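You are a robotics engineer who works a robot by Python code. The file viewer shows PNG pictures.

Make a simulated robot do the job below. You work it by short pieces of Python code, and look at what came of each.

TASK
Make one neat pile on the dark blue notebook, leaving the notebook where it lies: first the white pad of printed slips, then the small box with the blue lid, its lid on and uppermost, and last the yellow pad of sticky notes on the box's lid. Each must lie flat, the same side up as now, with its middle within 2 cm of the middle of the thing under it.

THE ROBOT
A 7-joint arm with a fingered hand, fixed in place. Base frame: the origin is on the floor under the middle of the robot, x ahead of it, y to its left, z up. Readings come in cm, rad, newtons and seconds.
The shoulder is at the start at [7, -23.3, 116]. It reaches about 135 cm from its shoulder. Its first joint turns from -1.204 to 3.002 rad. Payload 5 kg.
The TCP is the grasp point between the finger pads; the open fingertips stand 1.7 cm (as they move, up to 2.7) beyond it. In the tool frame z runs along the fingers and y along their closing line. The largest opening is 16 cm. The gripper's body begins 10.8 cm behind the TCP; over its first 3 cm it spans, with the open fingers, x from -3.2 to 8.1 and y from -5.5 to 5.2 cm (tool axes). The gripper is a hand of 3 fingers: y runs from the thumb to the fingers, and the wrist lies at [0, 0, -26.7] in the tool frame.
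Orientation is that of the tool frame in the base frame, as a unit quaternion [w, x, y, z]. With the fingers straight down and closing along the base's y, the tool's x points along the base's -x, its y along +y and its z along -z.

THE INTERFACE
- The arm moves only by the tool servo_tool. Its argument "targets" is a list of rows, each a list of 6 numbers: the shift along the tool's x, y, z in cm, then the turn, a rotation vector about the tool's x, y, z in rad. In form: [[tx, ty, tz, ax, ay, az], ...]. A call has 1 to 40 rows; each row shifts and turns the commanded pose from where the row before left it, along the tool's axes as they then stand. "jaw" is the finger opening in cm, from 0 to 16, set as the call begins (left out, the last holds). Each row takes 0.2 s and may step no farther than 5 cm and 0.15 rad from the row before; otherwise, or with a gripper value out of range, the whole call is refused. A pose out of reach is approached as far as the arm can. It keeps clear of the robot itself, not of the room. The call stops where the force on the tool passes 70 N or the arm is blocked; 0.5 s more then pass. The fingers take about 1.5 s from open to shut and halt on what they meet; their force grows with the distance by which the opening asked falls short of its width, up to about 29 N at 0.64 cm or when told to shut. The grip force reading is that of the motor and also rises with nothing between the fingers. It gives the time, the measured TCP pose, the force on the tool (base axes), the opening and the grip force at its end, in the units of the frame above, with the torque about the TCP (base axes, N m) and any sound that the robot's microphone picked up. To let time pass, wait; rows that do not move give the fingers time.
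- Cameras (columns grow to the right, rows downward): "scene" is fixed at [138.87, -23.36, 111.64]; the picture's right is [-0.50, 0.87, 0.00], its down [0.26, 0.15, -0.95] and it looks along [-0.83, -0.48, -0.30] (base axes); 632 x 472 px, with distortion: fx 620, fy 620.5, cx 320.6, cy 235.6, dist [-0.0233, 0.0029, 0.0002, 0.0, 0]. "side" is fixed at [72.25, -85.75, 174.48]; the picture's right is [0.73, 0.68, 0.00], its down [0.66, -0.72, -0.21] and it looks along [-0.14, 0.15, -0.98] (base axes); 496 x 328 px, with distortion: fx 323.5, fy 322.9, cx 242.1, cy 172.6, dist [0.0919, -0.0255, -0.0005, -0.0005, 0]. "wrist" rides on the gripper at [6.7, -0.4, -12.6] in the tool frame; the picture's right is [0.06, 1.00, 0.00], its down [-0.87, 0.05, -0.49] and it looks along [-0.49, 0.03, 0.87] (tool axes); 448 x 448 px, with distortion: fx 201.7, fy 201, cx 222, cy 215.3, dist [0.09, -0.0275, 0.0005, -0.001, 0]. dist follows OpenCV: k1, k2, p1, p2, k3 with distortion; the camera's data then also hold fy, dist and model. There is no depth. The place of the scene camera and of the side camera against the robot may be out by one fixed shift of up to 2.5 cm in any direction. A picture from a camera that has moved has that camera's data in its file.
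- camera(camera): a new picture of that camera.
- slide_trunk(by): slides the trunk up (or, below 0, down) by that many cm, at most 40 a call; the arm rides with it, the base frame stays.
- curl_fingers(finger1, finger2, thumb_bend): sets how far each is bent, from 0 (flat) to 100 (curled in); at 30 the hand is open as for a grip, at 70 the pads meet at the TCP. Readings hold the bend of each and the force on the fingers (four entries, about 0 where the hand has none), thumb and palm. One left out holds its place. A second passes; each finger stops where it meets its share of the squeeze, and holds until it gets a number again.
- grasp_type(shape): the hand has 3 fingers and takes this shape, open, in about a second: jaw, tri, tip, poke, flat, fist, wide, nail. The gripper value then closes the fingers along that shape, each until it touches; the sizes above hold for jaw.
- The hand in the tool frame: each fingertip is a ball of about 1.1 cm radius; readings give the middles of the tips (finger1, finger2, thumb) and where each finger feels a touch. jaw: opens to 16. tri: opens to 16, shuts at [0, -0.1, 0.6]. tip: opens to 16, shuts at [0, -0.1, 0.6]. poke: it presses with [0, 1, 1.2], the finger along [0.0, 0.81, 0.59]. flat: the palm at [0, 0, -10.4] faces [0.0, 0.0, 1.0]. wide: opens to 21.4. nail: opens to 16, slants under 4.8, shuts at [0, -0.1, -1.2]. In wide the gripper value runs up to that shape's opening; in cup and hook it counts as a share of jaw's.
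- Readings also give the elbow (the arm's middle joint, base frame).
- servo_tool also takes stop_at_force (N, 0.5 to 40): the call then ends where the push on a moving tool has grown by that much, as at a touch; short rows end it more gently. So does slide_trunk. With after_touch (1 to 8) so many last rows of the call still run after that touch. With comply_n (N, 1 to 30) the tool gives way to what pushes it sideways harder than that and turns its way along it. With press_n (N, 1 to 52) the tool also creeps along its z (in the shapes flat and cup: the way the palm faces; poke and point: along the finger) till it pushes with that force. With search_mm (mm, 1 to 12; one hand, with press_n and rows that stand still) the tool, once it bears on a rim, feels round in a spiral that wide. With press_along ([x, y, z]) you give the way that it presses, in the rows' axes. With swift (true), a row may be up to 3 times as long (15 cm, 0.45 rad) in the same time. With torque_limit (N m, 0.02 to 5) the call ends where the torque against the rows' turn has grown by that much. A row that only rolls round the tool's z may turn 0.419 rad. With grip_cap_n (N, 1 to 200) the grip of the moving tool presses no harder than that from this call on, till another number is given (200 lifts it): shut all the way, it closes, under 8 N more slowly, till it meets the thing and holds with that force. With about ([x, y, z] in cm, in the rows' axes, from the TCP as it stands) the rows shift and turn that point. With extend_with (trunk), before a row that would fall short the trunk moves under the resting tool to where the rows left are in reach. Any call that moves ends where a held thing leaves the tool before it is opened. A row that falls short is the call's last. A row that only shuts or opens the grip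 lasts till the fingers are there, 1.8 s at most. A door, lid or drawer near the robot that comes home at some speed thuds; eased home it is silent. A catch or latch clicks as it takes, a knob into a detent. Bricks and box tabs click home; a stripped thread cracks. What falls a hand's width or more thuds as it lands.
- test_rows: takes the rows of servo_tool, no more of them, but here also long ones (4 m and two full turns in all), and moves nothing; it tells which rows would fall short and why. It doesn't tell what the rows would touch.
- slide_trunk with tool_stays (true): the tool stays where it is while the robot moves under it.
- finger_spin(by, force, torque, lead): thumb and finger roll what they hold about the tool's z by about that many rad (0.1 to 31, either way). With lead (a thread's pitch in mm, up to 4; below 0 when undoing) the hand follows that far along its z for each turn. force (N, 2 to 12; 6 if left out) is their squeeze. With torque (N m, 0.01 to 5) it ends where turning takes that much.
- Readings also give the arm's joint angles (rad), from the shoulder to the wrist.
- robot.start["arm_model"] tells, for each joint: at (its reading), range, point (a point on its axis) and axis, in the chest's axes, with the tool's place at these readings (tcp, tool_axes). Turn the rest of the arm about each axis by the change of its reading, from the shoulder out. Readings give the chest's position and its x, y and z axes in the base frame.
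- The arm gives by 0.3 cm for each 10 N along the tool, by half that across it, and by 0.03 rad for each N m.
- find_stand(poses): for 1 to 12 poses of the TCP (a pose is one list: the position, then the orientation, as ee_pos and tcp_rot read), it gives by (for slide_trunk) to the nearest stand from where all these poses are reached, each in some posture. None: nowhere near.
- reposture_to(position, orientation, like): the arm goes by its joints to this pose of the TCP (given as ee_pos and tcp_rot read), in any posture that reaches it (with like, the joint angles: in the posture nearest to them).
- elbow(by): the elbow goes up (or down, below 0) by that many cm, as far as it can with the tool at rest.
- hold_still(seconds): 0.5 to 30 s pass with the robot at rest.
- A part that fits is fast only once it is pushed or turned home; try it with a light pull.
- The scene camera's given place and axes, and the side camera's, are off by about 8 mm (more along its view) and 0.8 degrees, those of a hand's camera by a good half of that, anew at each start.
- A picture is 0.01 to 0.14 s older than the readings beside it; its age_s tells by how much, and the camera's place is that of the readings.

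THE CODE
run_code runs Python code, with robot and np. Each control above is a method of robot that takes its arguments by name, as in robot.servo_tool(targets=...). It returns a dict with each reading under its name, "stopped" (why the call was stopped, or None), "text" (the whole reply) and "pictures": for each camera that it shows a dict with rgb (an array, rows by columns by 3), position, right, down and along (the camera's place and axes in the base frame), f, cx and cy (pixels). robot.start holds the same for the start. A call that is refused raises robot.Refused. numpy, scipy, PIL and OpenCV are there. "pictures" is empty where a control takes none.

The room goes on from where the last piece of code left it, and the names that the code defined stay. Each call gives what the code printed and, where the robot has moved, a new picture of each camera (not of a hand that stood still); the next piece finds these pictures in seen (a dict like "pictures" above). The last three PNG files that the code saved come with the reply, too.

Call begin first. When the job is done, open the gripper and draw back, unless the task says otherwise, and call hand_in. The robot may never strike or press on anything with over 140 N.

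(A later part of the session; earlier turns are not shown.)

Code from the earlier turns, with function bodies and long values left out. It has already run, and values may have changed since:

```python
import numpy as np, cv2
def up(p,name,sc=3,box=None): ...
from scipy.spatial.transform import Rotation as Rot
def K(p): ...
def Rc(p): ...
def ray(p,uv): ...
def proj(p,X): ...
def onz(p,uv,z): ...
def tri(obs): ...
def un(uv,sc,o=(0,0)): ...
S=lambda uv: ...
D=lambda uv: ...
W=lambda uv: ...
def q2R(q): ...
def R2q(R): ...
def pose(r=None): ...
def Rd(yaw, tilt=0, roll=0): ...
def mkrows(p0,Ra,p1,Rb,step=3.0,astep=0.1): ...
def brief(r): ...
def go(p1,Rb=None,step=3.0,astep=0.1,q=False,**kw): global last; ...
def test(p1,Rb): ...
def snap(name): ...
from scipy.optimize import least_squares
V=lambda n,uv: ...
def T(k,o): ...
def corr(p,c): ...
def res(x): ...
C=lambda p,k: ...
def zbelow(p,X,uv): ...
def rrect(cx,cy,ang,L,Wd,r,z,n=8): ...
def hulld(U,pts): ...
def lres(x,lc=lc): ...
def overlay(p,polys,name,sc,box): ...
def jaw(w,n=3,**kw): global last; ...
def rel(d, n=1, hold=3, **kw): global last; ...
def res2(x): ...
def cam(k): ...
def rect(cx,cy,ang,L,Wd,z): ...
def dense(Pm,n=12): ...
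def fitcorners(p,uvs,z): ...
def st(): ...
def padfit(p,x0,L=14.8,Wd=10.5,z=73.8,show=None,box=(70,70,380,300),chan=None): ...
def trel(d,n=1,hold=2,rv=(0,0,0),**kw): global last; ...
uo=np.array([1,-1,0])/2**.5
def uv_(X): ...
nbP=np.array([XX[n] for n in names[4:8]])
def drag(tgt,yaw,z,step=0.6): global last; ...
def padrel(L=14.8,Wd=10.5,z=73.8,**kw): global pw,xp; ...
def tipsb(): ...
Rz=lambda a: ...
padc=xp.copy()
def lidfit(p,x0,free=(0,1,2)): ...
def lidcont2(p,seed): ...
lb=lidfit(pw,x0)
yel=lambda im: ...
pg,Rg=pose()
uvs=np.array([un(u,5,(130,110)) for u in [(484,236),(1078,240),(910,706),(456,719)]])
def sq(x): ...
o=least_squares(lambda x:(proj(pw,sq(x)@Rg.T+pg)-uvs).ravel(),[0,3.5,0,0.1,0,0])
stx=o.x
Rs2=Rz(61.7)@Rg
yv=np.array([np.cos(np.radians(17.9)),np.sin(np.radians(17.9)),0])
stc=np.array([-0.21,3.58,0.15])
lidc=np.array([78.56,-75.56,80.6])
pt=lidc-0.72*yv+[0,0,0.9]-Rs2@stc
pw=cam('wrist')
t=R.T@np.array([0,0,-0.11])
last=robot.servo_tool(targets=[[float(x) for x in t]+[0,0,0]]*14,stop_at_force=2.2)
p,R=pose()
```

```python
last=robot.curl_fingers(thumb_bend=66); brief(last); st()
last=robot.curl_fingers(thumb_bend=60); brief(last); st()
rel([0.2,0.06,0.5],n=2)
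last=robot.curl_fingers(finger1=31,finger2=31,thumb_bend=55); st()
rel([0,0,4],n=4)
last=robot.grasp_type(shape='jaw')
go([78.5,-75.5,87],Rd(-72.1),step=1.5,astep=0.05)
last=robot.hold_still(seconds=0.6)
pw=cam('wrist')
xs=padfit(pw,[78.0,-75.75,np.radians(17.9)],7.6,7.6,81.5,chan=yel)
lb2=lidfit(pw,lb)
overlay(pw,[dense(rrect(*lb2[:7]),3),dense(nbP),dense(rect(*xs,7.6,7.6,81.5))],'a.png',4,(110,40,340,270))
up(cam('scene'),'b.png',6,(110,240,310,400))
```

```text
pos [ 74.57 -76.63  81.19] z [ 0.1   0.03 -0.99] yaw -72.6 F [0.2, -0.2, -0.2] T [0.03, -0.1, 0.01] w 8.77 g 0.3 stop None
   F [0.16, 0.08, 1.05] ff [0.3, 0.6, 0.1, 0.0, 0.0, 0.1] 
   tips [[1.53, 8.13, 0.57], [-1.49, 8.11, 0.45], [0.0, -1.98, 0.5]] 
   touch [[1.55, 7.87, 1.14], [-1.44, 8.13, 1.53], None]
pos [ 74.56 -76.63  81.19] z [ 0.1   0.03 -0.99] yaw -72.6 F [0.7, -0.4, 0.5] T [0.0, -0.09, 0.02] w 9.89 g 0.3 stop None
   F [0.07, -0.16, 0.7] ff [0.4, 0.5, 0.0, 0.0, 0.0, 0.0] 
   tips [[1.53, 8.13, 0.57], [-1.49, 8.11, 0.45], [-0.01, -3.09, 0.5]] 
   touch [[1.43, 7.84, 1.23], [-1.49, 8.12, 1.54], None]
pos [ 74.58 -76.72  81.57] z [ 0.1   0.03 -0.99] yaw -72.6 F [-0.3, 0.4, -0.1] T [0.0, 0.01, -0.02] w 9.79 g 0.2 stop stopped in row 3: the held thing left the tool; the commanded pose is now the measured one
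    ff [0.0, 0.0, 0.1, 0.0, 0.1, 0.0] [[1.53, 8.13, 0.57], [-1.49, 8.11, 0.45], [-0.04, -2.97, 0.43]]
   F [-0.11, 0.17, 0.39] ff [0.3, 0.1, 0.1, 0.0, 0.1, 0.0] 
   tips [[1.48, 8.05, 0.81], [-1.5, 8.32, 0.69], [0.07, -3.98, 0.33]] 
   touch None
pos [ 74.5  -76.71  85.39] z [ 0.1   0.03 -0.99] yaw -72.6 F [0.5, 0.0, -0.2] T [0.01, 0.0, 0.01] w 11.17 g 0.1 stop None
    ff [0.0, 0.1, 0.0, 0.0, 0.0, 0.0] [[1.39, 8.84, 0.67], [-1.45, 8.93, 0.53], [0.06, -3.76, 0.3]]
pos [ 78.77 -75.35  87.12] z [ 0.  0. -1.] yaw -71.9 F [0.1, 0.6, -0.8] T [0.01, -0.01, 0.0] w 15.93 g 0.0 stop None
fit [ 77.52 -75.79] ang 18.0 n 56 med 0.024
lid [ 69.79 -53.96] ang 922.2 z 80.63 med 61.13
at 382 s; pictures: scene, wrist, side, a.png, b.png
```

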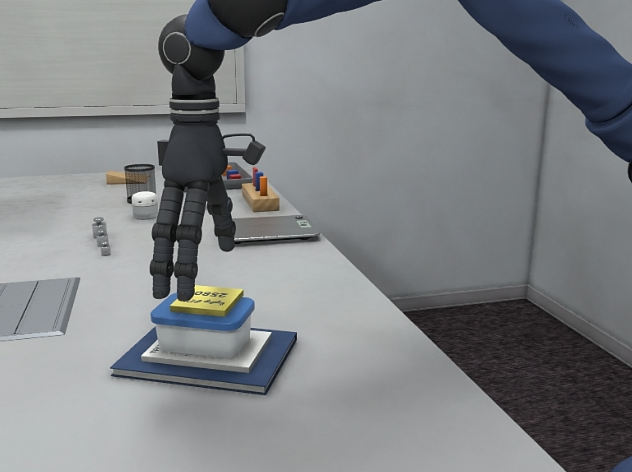

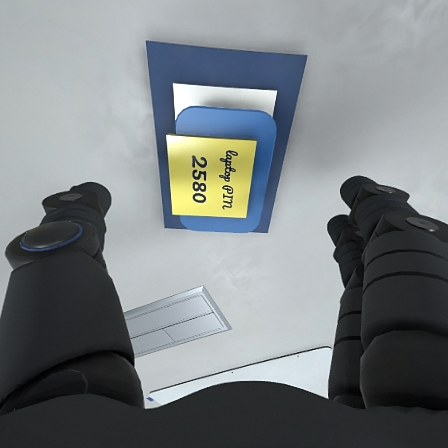

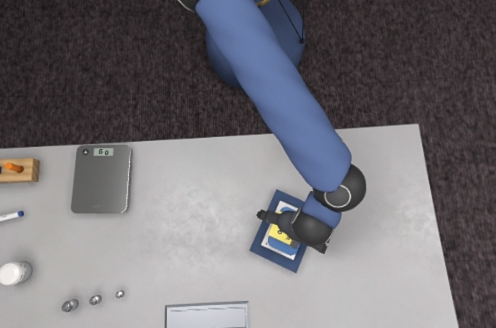

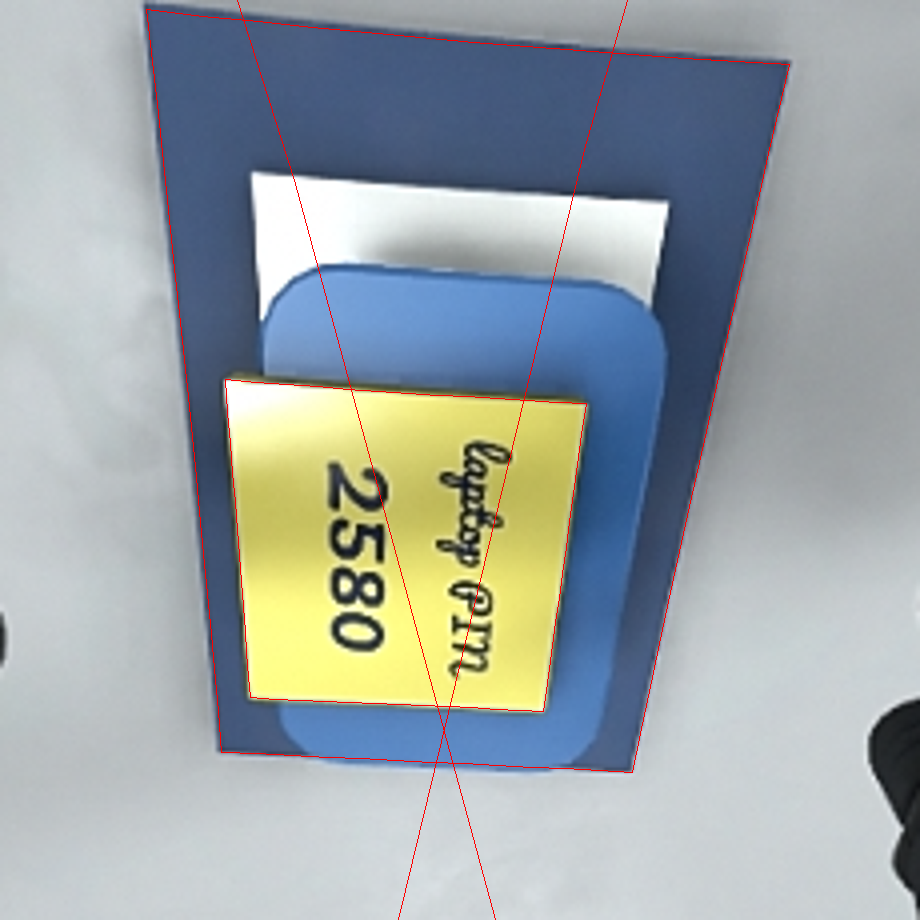

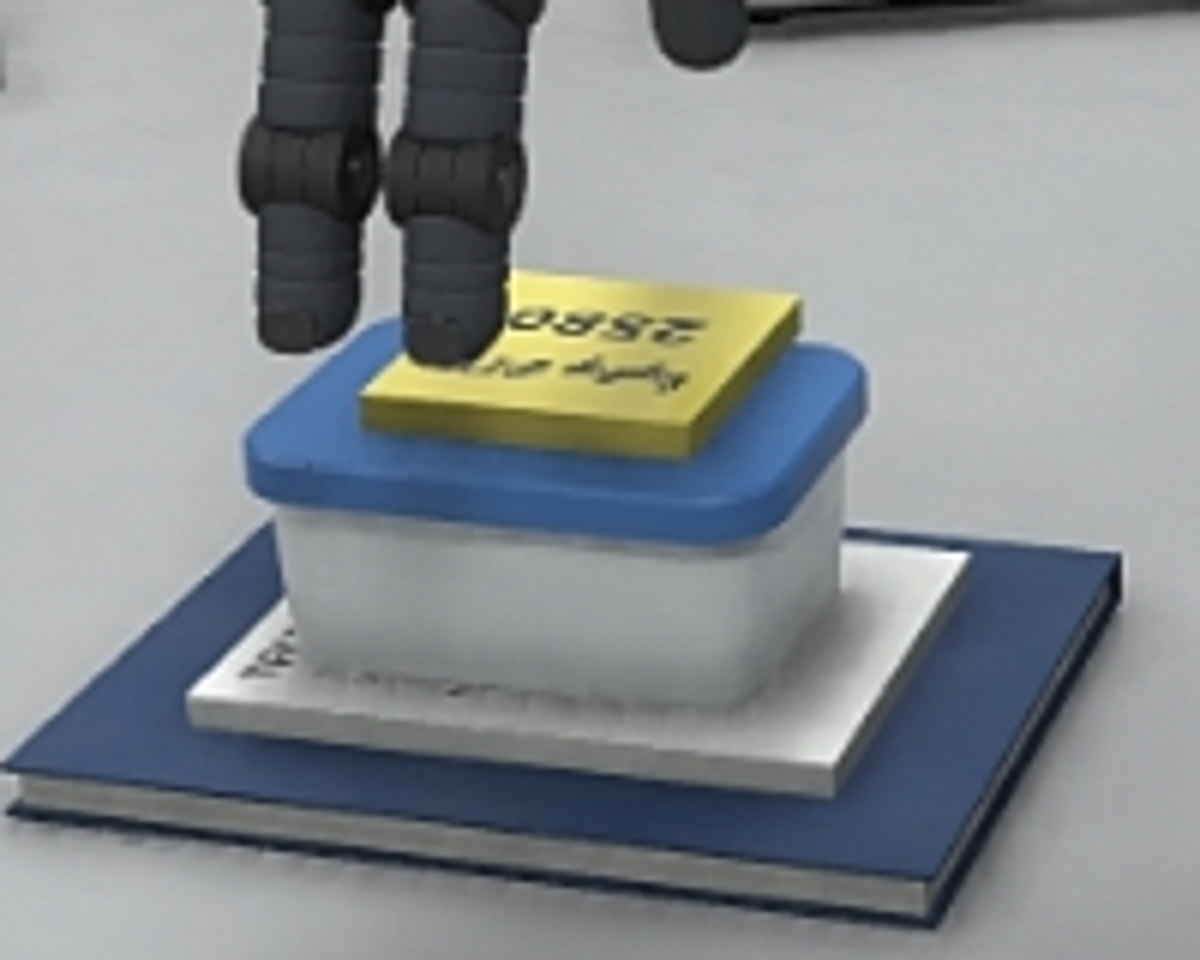

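```python
lp=np.array([un(u,4,(110,40)) for u in [(263,350),(666,375),(450,271),(350,264),(590,282),(450,768),(520,770),(608,700),(281,712),(637,530),(285,285),(645,308),(585,755)]])
def lidpts(p,lp):
    def f(v):
        x=lb.copy(); x[:3]=v; x[6]=80.58; return lres(x,[(p,lp)])
    o=least_squares(f,lb[:3],diff_step=1e-4); x=lb.copy(); x[:3]=o.x; x[6]=80.58; print('lid',x[:2],np.degrees(x[2]),np.abs(o.fun).max()); return x
lb2=lidpts(pw,lp)
off=lb2[:2]-xs[:2]; need=off@yv[:2]; print(off,need)
jaw(14,4)
th=np.array(last['fingertips'])[2]; Rn=Rd(-72.1)
tt=np.r_[xs[:2],81.6]-yv*(3.8+1.0+0.6)
pn=tt-Rn@th; print(pn)
go(pn+[0,0,2],Rn,step=1.0)
last=robot.hold_still(seconds=0.5); e=tt-tipsb()[2]
rel(e,n=4,hold=3,stop_at_force=3); print(tipsb(),tt)
up(cam('scene'),'b.png',6,(110,240,310,400))
```

```text
lid [ 78.74 -75.6 ] 107.9476756609959 0.5783931334305519
[1.22 0.19] 1.2232367868747358
[ 80.16 -74.87  82.12]
pos [ 79.84 -75.14  84.17] z [ 0.  0. -1.] yaw -72.0 F [0.1, -0.7, 0.3] T [-0.02, -0.02, 0.0] w 13.97 g 0.2 stop None
pos [ 80.16 -74.83  82.22] z [ 0.  0. -1.] yaw -72.0 F [0.3, 0.5, 0.2] T [0.03, 0.03, 0.04] w 13.97 g 0.0 stop None
    ff [0.0, 0.1, 0.0, 0.1, 0.0, 0.0] [[1.48, 8.04, 0.66], [-1.51, 8.08, 0.59], [-0.07, -8.2, 0.52]]
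[[ 87.35 -70.94  81.58]
 [ 88.31 -73.77  81.65]
 [ 72.38 -77.43  81.68]] [ 72.38 -77.45  81.6 ]
at 387 s; pictures: scene, wrist, side, b.png
```

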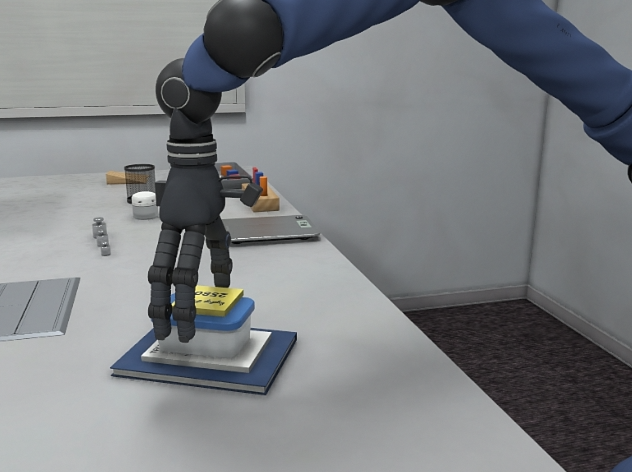

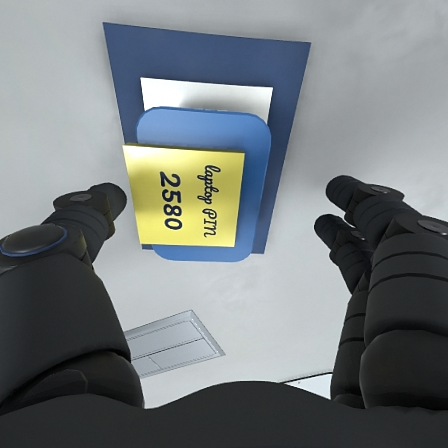

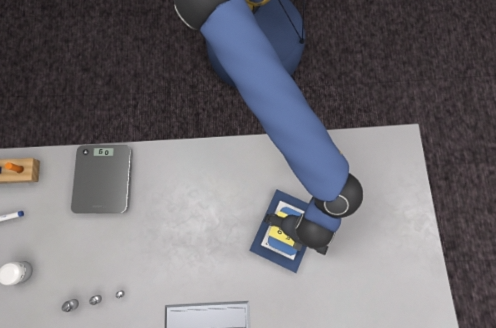

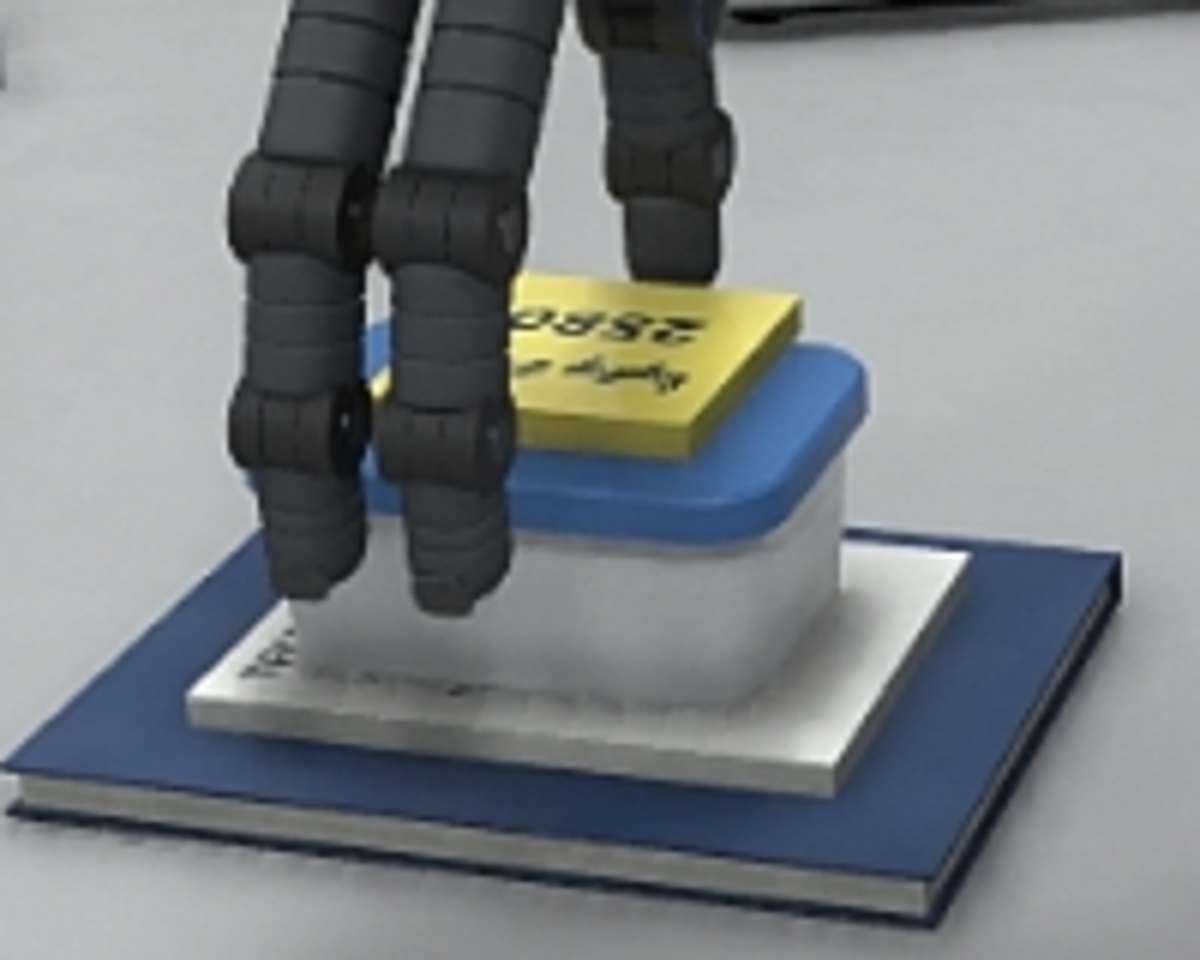

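```python
for stp in (0.9,0.5,None):
    if stp is None: stp=float(np.clip(need,0,0.6))
    if stp<0.1: break
    rel(yv*stp+[0,0,np.clip(81.6-tipsb()[2,2],-.1,.1)],n=4,hold=3,stop_at_force=3)
    pw=cam('wrist'); xs=padfit(pw,xs+np.r_[yv[:2]*0.3,0],7.6,7.6,81.5,chan=yel)
    need=(lb2[:2]-xs[:2])@yv[:2]; print('need',need,tipsb()[2])
    if last['stopped'] or need<0.15: break
overlay(pw,[dense(rrect(*lb2[:7]),3),dense(rect(*xs,7.6,7.6,81.5))],'a.png',4,(90,60,340,290))
up(cam('scene'),'b.png',6,(110,240,310,400))
```

```text
pos [ 81.   -74.6   82.03] z [ 0.  0. -1.] yaw -72.0 F [-0.5, -0.7, -0.4] T [0.02, 0.02, 0.02] w 13.97 g 0.1 stop None
    ff [0.1, 0.1, 0.1, 0.0, 0.1, 0.1] [[1.48, 8.04, 0.66], [-1.51, 8.08, 0.59], [0.06, -8.33, 0.54]]
fit [ 78.17 -75.72] ang 17.9 n 56 med 0.016
need 0.5761997421703373 [ 73.06 -77.11  81.47]
pos [ 81.64 -74.39  82.26] z [ 0.  0. -1.] yaw -72.0 F [0.1, -1.0, 0.8] T [0.0, 0.0, -0.03] w 13.97 g 0.0 stop None
    ff [0.1, 0.0, 0.1, 0.0, 0.1, 0.0] [[1.48, 8.04, 0.66], [-1.51, 8.08, 0.59], [0.01, -8.23, 0.52]]
fit [ 78.57 -75.41] ang 17.7 n 56 med 0.016
need 0.1074372004732779 [ 73.81 -76.92  81.72]
at 390 s; pictures: scene, wrist, side, a.png, b.png
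```

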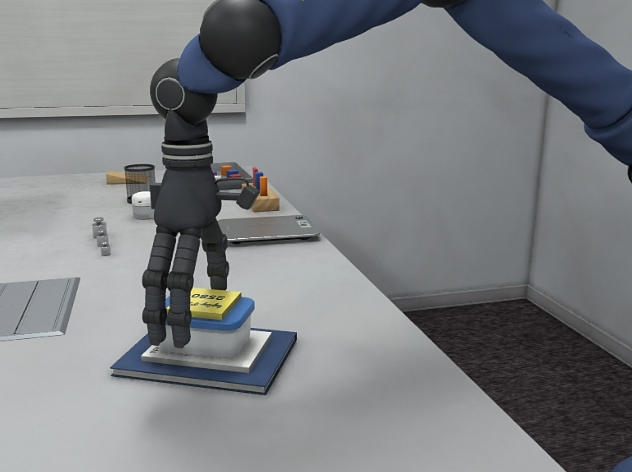

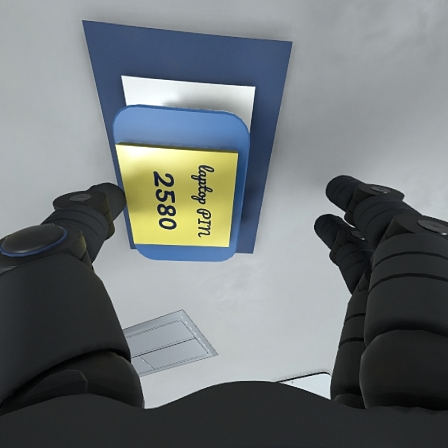

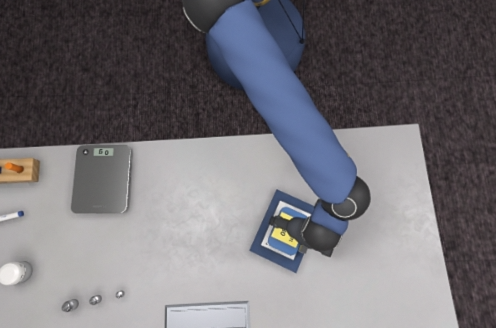

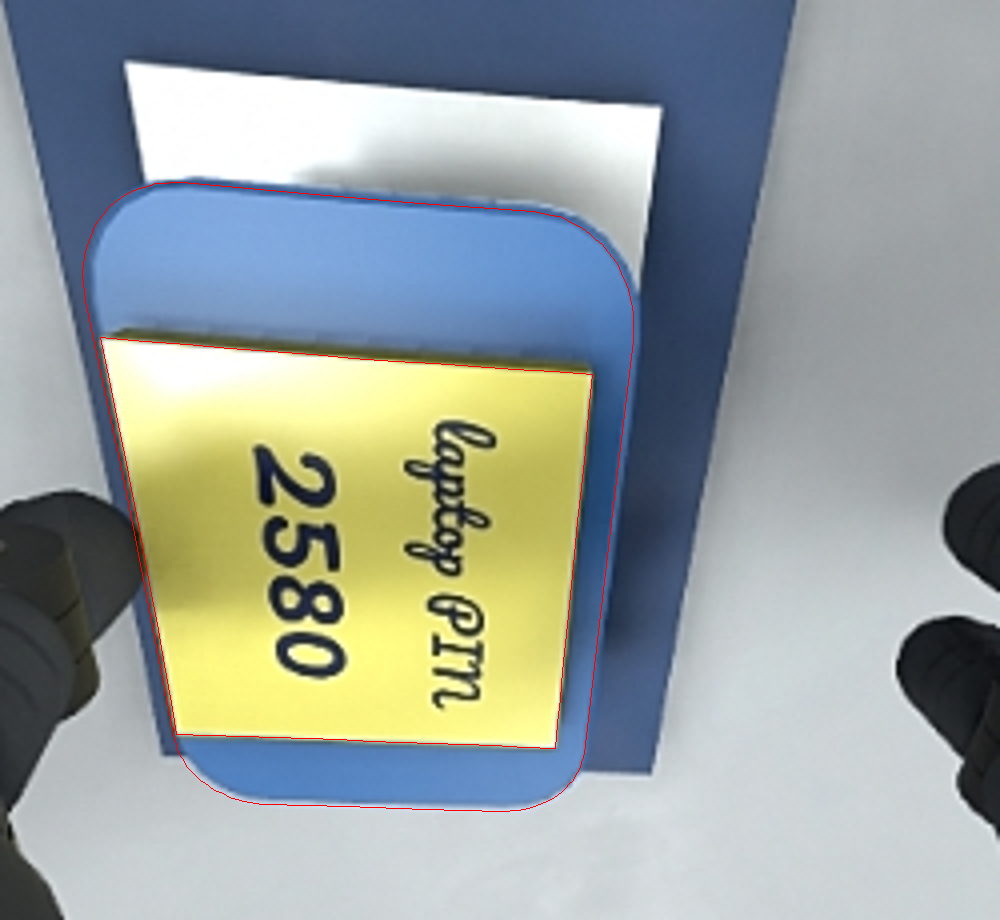

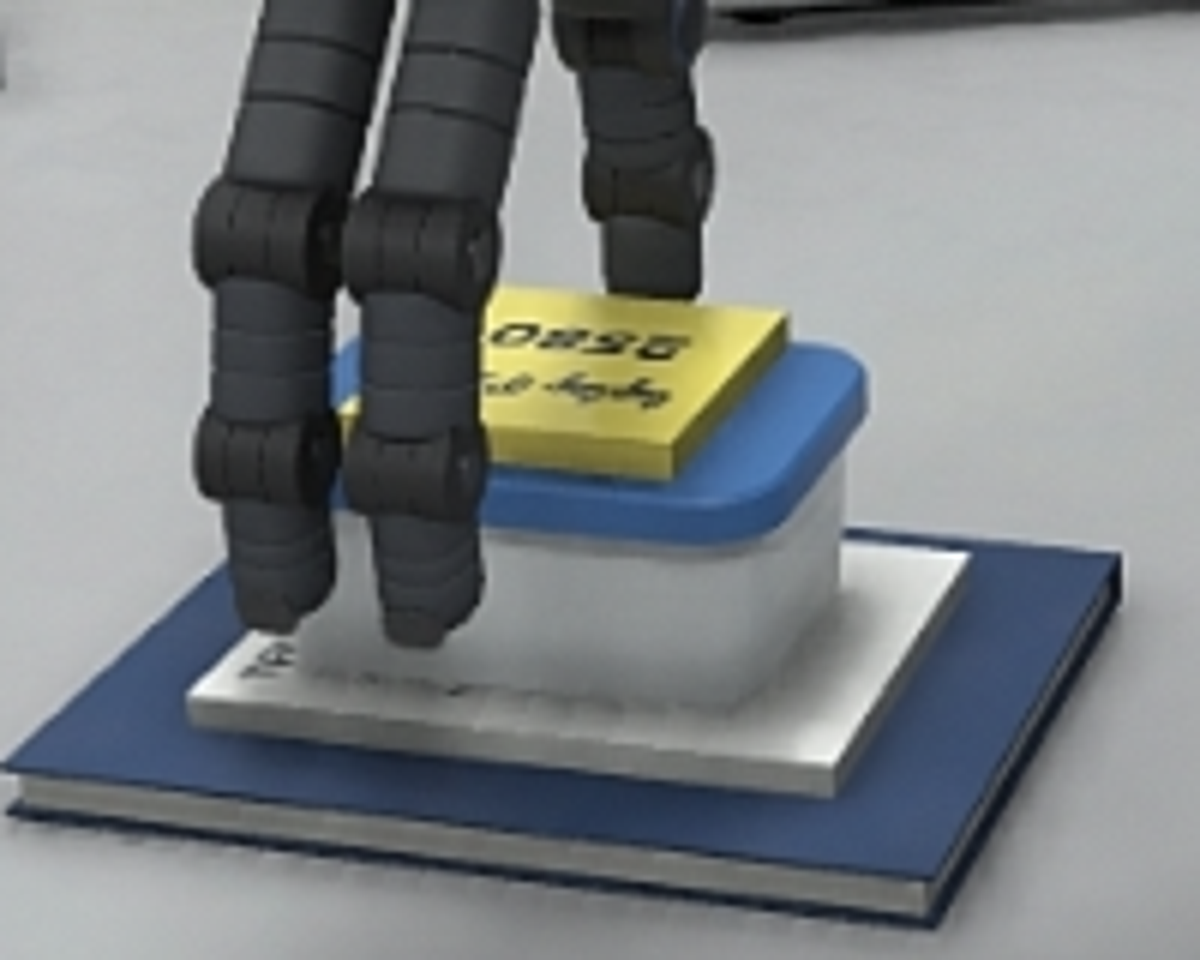

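```python
rel(-yv*0.8+[0,0,0.3],n=2,hold=0)
jaw(16,3,grip_cap_n=200)
go([78.0,-73.5,90],Rd(-72.1),step=1.5)
last=robot.hold_still(seconds=0.6)
pw=cam('wrist'); xs=padfit(pw,xs,7.6,7.6,81.5,chan=yel)
overlay(pw,[dense(nbP),dense(rect(*padc,14.8,10.5,75.09)),dense(rrect(*lb2[:7]),3),dense(rect(*xs,7.6,7.6,81.5))],'a.png',5,(130,60,320,270))
nbc=nbP.mean(0)[:2]
print('pad-notebook',np.linalg.norm(padc[:2]-nbc),'box-pad',np.linalg.norm(lb2[:2]-padc[:2]),'notes-box',np.linalg.norm(xs[:2]-lb2[:2]))
go([70,-70,96],Rd(-60))
go([42,-57,97],Rd(-20))
last=robot.hold_still(seconds=2); print(last['text'])
ps=cam('scene'); pd_=cam('side')
up(ps,'b.png',6,(100,260,310,400))
overlay(pd_,[dense(nbP),dense(rect(*padc,14.8,10.5,75.09)),dense(rrect(*lb2[:7]),3),dense(rect(*xs,7.6,7.6,81.5))],'c.png',9,(235,180,340,285))
```

```text
pos [ 80.67 -74.59  82.5 ] z [ 0.  0. -1.] yaw -72.0 F [0.5, -0.5, 0.4] T [-0.01, -0.02, -0.03] w 13.97 g 0.0 stop None
    ff [0.0, 0.0, 0.0, 0.0, 0.0, 0.1] [[1.48, 8.04, 0.66], [-1.51, 8.08, 0.59], [0.01, -8.23, 0.52]]
pos [ 78.2  -73.53  89.93] z [-0. -0. -1.] yaw -72.4 F [0.9, -0.2, -0.2] T [-0.01, 0.02, 0.01] w 15.93 g 0.0 stop None
fit [ 78.56 -75.56] ang 17.9 n 56 med 0.028
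pad-notebook 0.06974694939854935 box-pad 0.4103295098523683 notes-box 0.1850413218196765
pos [ 69.9  -69.96  96.08] z [-0.  0. -1.] yaw -59.4 F [-0.8, 0.4, 0.0] T [-0.03, 0.02, 0.02] w 15.92 g 0.1 stop None
pos [ 42.19 -56.67  97.28] z [ 0.01 -0.   -1.  ] yaw -20.5 F [0.6, -0.1, 0.5] T [0.01, 0.01, -0.01] w 15.92 g 0.1 stop None
time: 400.9
ee_pos: [42.17, -56.81, 97.3]
tcp_rot: [0.001, 0.178, 0.984, 0.0]
force: [0.3, 0.7, -0.1]
mean force: [-0.05, 0.02, -0.13]
torque: [-0.01, 0.01, -0.01]
width: 15.92
gripper_force: 0.2
shape: jaw
bend: [30.0, 30.0, 30.0]
finger forces: [0.1, 0.1, 0.0, 0.0, 0.1, 0.1]
fingertips: [[1.47, 9.07, 0.71], [-1.52, 8.93, 0.6], [-0.04, -9.16, 0.51]]
joint angles: [0.314, 2.417, -0.112, 2.166, -1.272, 0.803, 0.892]
elbow: [-2.13, -60.78, 136.83]
trunk travel left (down, up): [-34.9, 59.1]
chest position: [0.26, -0.42, 95.67]
chest axes: [[1.0, 0.0, -0.0012], [0.0, 1.0, 0.0051], [0.0012, -0.0051, 1.0]]
at 401 s; pictures: scene, wrist, side, a.png, b.png, c.png
```

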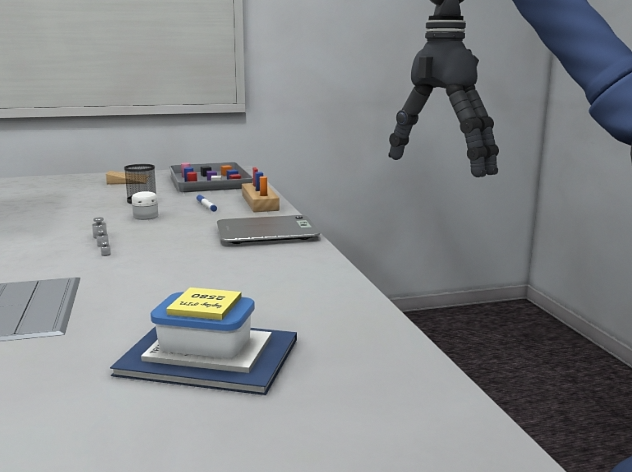

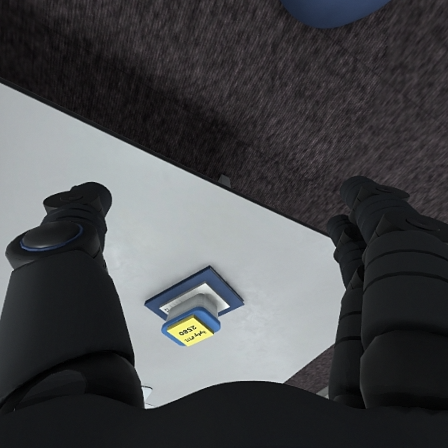

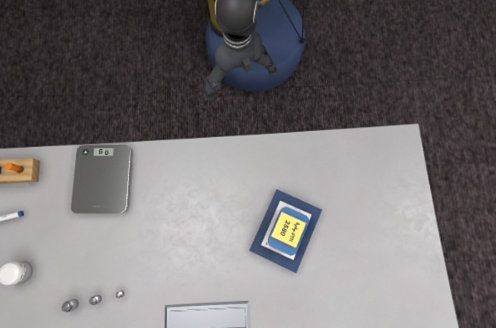

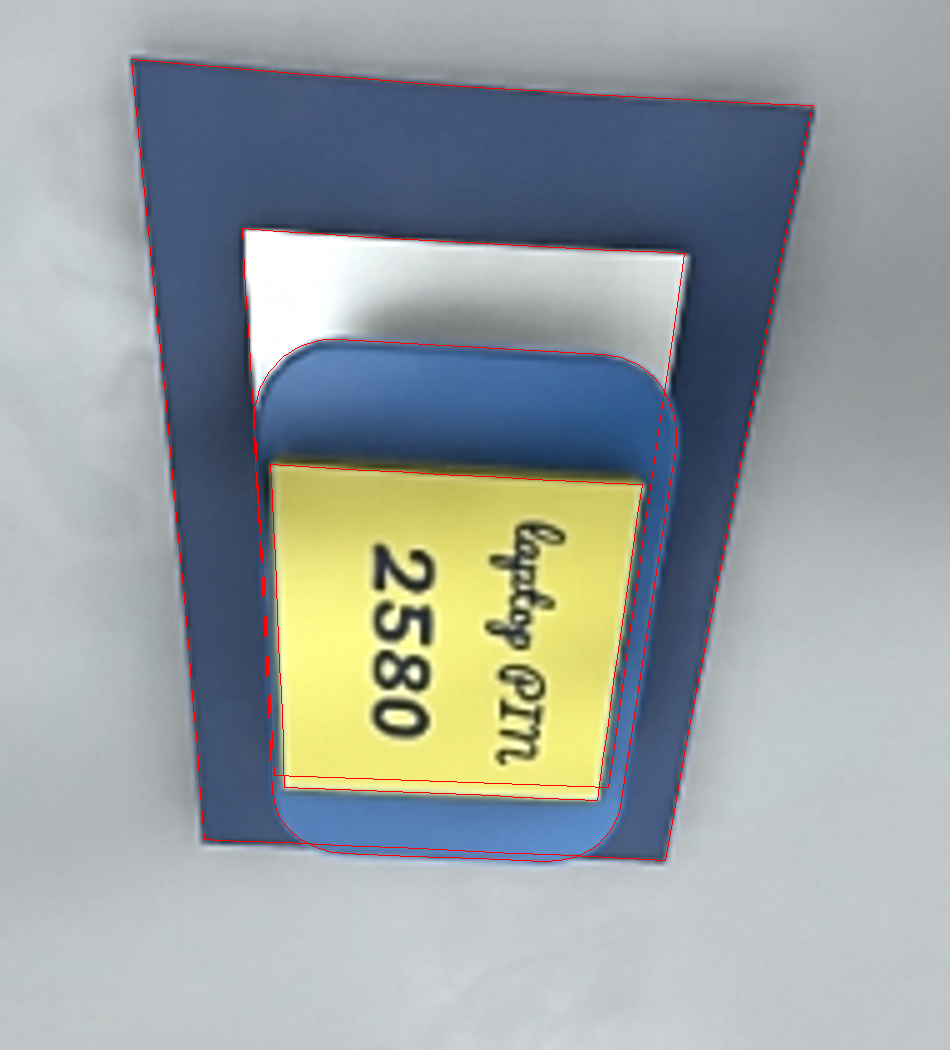

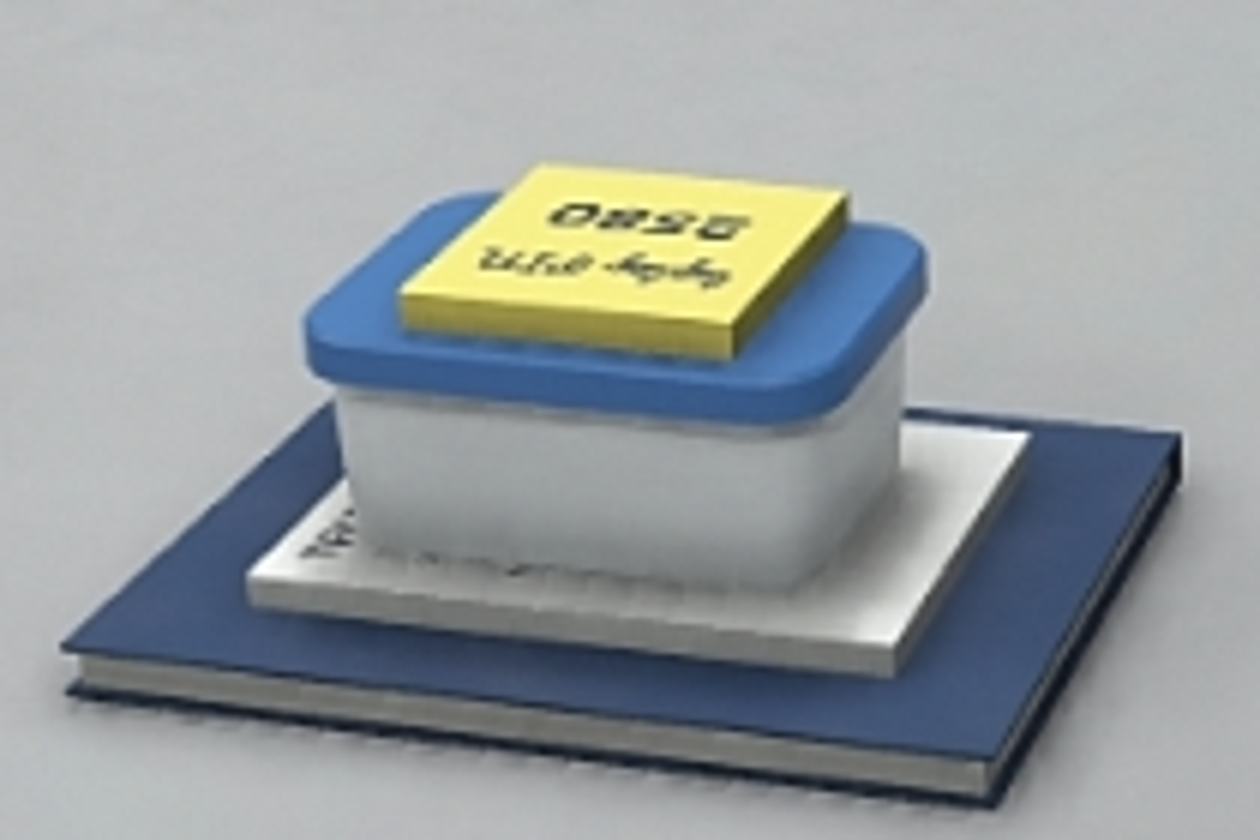

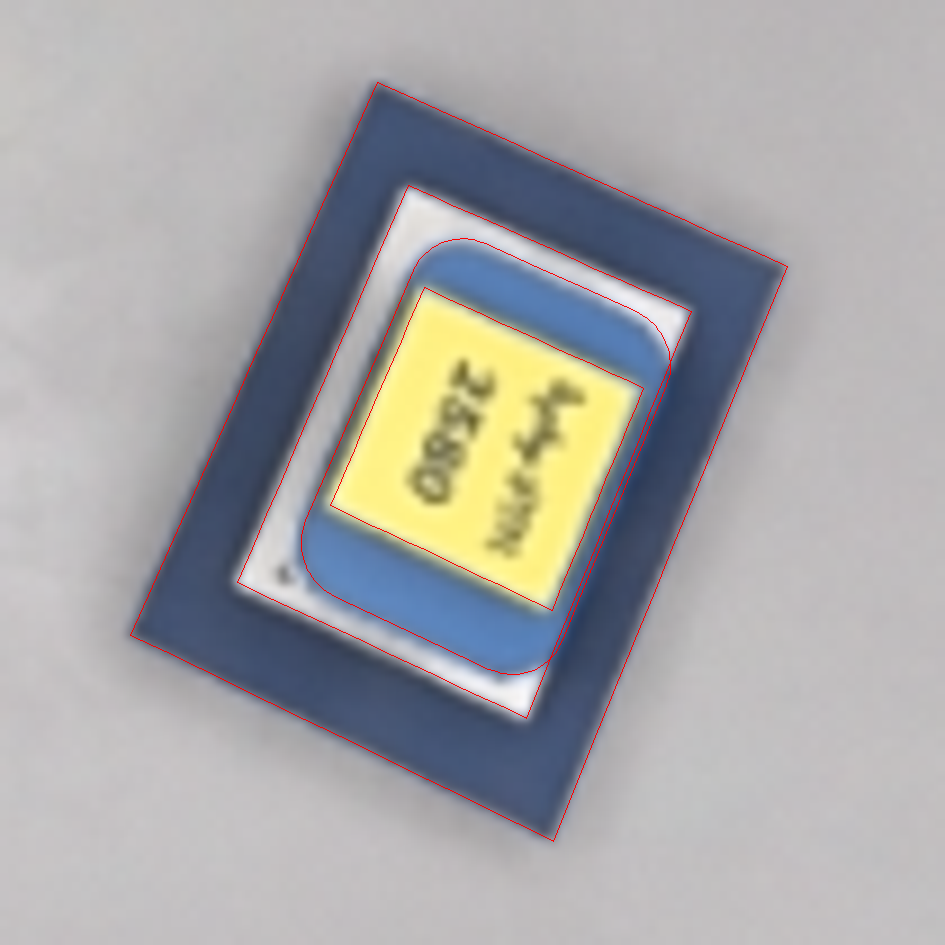

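Request:
hand_in()

```text
Handed in.
```

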